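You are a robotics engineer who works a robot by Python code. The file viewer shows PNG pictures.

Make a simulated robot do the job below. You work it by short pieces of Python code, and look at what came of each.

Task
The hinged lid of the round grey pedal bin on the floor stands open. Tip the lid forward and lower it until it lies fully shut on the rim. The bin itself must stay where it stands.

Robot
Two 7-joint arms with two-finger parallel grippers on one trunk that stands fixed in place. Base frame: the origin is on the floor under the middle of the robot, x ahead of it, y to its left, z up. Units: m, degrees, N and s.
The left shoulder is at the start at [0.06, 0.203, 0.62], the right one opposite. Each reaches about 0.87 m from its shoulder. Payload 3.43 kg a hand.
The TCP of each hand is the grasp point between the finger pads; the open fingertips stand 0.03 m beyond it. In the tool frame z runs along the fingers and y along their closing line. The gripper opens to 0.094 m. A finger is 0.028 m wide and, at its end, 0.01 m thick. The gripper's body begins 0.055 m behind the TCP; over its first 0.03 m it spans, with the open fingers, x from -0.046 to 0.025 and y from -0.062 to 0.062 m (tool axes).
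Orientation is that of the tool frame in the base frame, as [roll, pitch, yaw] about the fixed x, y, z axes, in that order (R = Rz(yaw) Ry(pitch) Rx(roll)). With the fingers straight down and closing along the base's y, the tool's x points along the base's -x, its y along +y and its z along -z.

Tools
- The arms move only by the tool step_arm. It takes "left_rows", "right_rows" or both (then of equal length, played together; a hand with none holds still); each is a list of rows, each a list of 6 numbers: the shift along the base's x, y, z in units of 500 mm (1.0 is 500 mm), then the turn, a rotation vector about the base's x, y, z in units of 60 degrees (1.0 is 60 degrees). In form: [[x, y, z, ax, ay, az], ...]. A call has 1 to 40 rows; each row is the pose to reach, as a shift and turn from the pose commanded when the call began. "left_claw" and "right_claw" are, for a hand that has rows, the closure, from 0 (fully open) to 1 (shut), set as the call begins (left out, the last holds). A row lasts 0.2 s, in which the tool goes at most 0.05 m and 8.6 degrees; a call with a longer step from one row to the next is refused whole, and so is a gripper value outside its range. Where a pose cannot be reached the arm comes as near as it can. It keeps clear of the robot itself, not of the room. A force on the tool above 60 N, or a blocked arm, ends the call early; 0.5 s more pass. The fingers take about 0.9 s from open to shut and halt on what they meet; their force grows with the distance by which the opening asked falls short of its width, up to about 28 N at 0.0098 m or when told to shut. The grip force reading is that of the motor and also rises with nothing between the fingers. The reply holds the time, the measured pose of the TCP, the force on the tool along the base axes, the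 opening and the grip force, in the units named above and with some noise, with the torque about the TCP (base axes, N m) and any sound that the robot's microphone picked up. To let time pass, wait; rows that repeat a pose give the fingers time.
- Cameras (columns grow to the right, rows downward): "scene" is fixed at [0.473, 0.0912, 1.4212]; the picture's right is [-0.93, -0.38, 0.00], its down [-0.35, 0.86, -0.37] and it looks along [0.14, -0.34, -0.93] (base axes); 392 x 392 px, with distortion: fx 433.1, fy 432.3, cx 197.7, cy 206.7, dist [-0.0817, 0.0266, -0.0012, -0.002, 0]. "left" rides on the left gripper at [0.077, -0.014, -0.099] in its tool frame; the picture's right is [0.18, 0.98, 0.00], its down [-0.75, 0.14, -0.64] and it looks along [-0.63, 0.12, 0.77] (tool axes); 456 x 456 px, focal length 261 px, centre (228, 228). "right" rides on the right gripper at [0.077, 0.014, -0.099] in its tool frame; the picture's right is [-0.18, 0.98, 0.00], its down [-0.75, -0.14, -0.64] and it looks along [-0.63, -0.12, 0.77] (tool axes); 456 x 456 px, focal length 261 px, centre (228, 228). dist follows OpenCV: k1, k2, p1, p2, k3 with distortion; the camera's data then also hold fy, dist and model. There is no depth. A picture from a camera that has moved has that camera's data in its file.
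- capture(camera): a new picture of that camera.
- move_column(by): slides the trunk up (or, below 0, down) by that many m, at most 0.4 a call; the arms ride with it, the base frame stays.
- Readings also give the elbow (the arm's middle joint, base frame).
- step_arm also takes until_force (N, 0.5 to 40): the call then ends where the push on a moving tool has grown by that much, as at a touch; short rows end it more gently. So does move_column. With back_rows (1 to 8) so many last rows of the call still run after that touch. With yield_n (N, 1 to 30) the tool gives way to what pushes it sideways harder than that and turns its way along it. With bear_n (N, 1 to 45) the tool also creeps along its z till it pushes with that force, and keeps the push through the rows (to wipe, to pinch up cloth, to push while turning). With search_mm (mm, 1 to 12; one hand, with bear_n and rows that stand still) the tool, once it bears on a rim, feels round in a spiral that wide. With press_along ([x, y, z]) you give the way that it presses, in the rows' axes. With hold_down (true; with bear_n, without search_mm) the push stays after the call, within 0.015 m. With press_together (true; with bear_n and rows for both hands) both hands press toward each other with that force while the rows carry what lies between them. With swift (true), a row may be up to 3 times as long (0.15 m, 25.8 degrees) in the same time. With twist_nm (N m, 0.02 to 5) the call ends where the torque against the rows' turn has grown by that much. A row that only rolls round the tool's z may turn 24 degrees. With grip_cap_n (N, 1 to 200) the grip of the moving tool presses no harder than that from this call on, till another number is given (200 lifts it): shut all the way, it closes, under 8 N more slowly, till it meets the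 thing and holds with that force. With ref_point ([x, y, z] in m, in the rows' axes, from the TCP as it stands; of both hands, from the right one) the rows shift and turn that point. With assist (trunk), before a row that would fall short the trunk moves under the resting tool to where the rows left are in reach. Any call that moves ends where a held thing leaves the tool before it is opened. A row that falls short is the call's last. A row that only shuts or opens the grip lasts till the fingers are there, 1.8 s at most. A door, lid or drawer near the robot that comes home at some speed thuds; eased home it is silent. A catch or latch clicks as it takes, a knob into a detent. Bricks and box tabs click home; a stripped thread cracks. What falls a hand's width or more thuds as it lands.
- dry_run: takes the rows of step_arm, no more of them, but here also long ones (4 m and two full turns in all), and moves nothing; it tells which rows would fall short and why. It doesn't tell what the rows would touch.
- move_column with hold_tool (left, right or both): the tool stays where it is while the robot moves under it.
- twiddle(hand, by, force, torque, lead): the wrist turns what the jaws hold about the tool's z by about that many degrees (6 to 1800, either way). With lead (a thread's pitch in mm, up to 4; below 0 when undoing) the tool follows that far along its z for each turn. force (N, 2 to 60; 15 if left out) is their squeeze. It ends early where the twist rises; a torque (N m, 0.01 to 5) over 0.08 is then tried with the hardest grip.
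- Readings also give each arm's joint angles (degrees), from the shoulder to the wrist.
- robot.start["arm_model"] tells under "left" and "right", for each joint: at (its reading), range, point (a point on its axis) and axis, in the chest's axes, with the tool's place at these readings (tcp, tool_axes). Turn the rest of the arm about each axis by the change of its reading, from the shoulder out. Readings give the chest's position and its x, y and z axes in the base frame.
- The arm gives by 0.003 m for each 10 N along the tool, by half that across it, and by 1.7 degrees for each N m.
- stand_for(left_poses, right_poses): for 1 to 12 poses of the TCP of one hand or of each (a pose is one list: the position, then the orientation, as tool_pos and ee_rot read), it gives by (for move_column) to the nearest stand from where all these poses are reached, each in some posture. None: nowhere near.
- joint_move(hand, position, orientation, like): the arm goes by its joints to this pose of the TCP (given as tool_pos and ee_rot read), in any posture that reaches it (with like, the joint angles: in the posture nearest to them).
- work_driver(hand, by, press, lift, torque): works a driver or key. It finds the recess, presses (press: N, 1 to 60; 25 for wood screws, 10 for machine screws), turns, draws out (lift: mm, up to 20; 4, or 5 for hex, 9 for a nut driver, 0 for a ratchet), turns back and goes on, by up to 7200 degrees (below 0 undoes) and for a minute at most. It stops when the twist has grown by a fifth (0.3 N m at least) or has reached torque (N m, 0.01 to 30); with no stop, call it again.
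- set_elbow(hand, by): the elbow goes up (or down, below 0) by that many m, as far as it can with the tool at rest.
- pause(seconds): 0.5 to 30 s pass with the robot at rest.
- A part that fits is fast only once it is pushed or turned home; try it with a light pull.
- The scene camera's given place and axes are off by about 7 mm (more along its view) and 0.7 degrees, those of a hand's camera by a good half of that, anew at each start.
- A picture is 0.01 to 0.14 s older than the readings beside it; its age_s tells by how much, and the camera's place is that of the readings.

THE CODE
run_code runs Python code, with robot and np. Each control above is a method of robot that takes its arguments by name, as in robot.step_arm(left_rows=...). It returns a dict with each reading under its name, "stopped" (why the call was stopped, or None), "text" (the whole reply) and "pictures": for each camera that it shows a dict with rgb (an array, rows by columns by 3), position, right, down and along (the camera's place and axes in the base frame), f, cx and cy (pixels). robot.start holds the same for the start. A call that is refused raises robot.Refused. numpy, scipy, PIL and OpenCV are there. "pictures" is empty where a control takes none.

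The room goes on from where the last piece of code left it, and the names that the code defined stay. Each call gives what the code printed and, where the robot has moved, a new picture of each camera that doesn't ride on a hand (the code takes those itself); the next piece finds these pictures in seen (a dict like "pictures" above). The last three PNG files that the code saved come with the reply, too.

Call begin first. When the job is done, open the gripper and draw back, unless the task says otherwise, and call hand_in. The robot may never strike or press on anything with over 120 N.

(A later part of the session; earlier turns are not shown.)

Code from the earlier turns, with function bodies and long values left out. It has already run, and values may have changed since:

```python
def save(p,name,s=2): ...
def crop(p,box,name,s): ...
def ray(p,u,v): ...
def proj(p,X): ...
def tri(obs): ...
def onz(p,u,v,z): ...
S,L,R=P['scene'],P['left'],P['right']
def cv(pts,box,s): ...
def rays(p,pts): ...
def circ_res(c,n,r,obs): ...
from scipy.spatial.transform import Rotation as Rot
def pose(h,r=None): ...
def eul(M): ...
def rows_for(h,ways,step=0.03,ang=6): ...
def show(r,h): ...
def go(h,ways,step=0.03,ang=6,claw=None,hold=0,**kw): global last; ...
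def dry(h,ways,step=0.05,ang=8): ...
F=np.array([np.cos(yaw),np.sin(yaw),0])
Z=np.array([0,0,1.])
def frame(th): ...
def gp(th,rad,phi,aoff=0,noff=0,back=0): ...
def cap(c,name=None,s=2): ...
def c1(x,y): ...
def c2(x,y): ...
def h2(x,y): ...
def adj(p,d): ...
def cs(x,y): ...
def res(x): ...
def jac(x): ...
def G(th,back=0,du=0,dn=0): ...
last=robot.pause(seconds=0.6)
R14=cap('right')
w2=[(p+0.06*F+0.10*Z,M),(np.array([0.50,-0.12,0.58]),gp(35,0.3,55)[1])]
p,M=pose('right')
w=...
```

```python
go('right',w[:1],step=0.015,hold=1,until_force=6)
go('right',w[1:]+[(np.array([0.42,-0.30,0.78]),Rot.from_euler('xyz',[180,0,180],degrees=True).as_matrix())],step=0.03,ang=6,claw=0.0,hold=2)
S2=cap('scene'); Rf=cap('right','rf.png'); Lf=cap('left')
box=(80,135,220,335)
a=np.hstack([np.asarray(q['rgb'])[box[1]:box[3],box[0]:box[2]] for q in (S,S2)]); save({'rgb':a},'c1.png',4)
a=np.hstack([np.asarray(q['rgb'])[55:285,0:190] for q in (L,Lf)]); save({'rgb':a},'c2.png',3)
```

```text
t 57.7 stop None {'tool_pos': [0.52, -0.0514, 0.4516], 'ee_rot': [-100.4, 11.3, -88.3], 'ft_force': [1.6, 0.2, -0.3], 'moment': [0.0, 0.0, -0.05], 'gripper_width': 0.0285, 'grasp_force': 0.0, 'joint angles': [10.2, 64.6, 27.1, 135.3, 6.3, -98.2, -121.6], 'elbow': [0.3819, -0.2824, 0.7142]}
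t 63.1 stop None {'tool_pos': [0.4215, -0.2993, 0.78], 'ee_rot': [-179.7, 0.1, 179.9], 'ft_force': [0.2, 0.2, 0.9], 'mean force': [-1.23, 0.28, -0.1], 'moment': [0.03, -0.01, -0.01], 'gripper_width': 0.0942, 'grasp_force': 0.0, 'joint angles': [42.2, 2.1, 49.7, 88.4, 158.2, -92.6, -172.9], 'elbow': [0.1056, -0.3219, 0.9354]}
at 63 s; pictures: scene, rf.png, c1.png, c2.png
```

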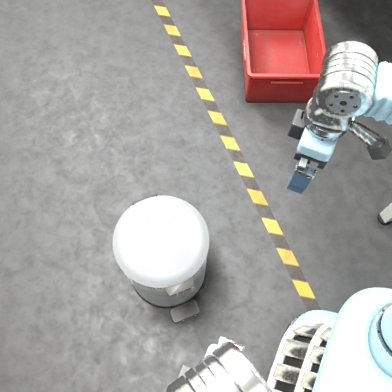

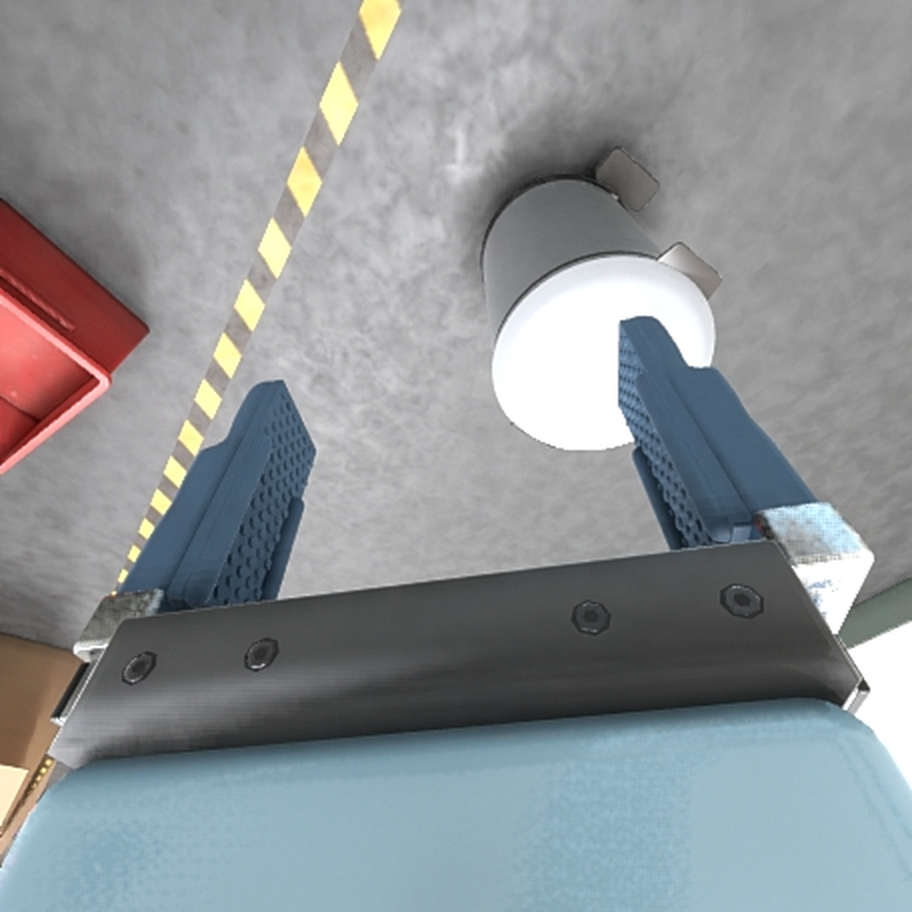

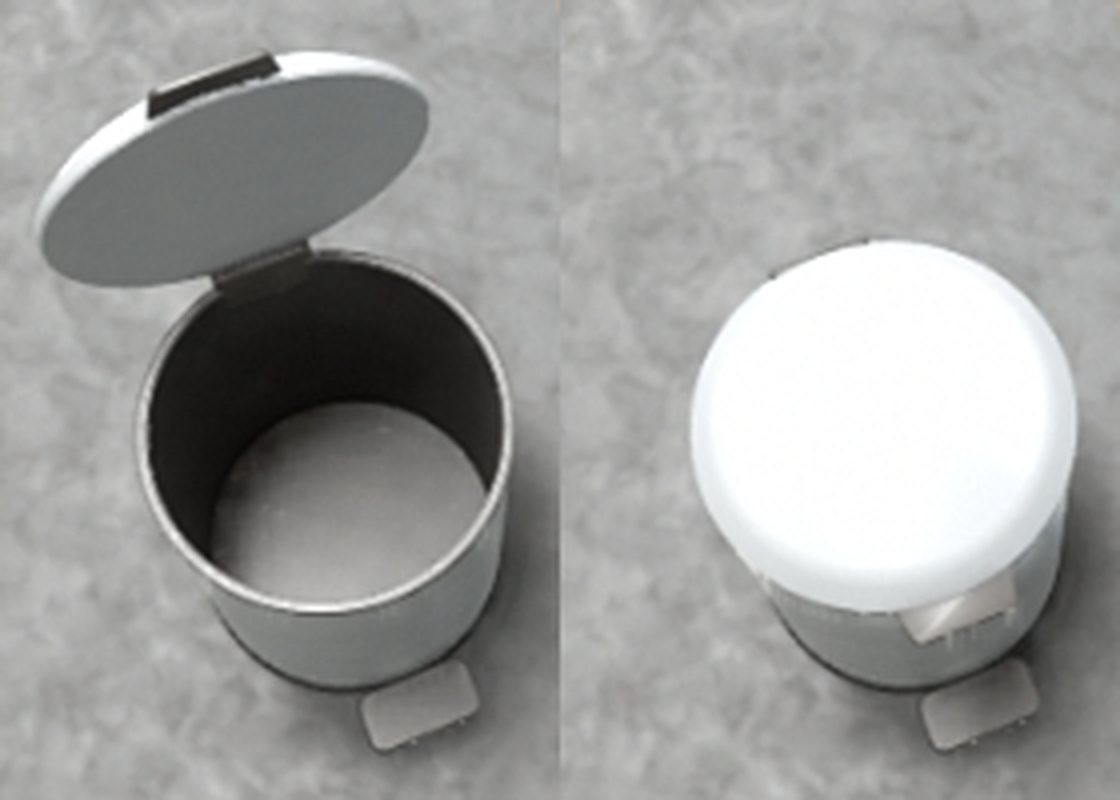

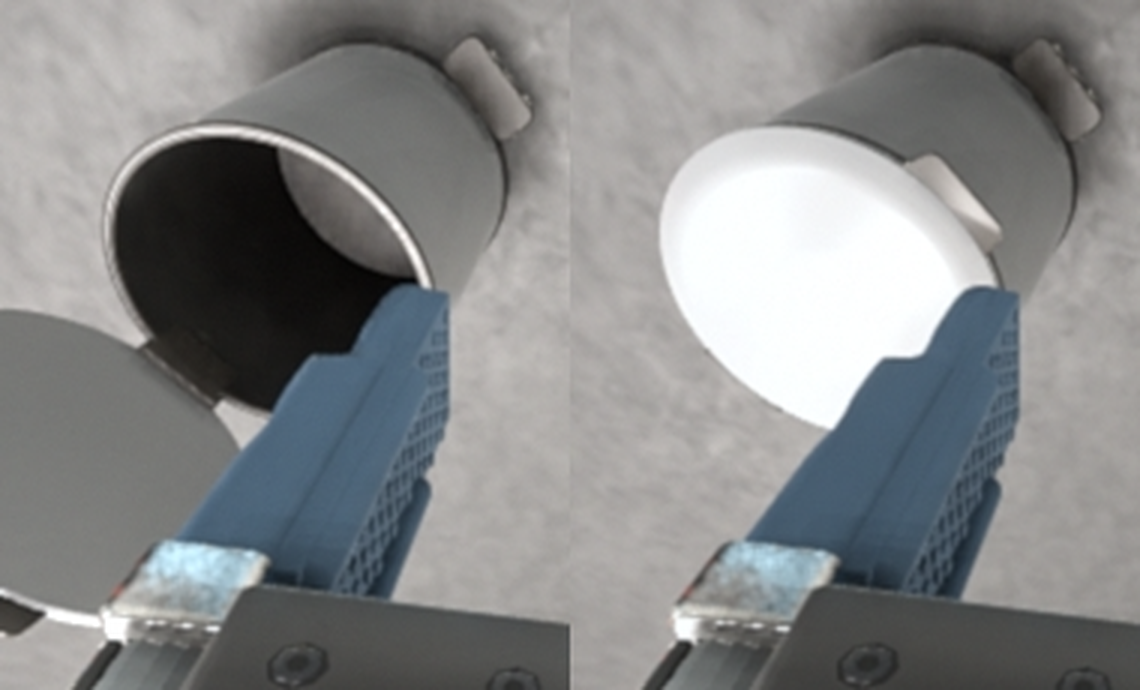

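Request:
hand_in()

```text
Handed in.
```

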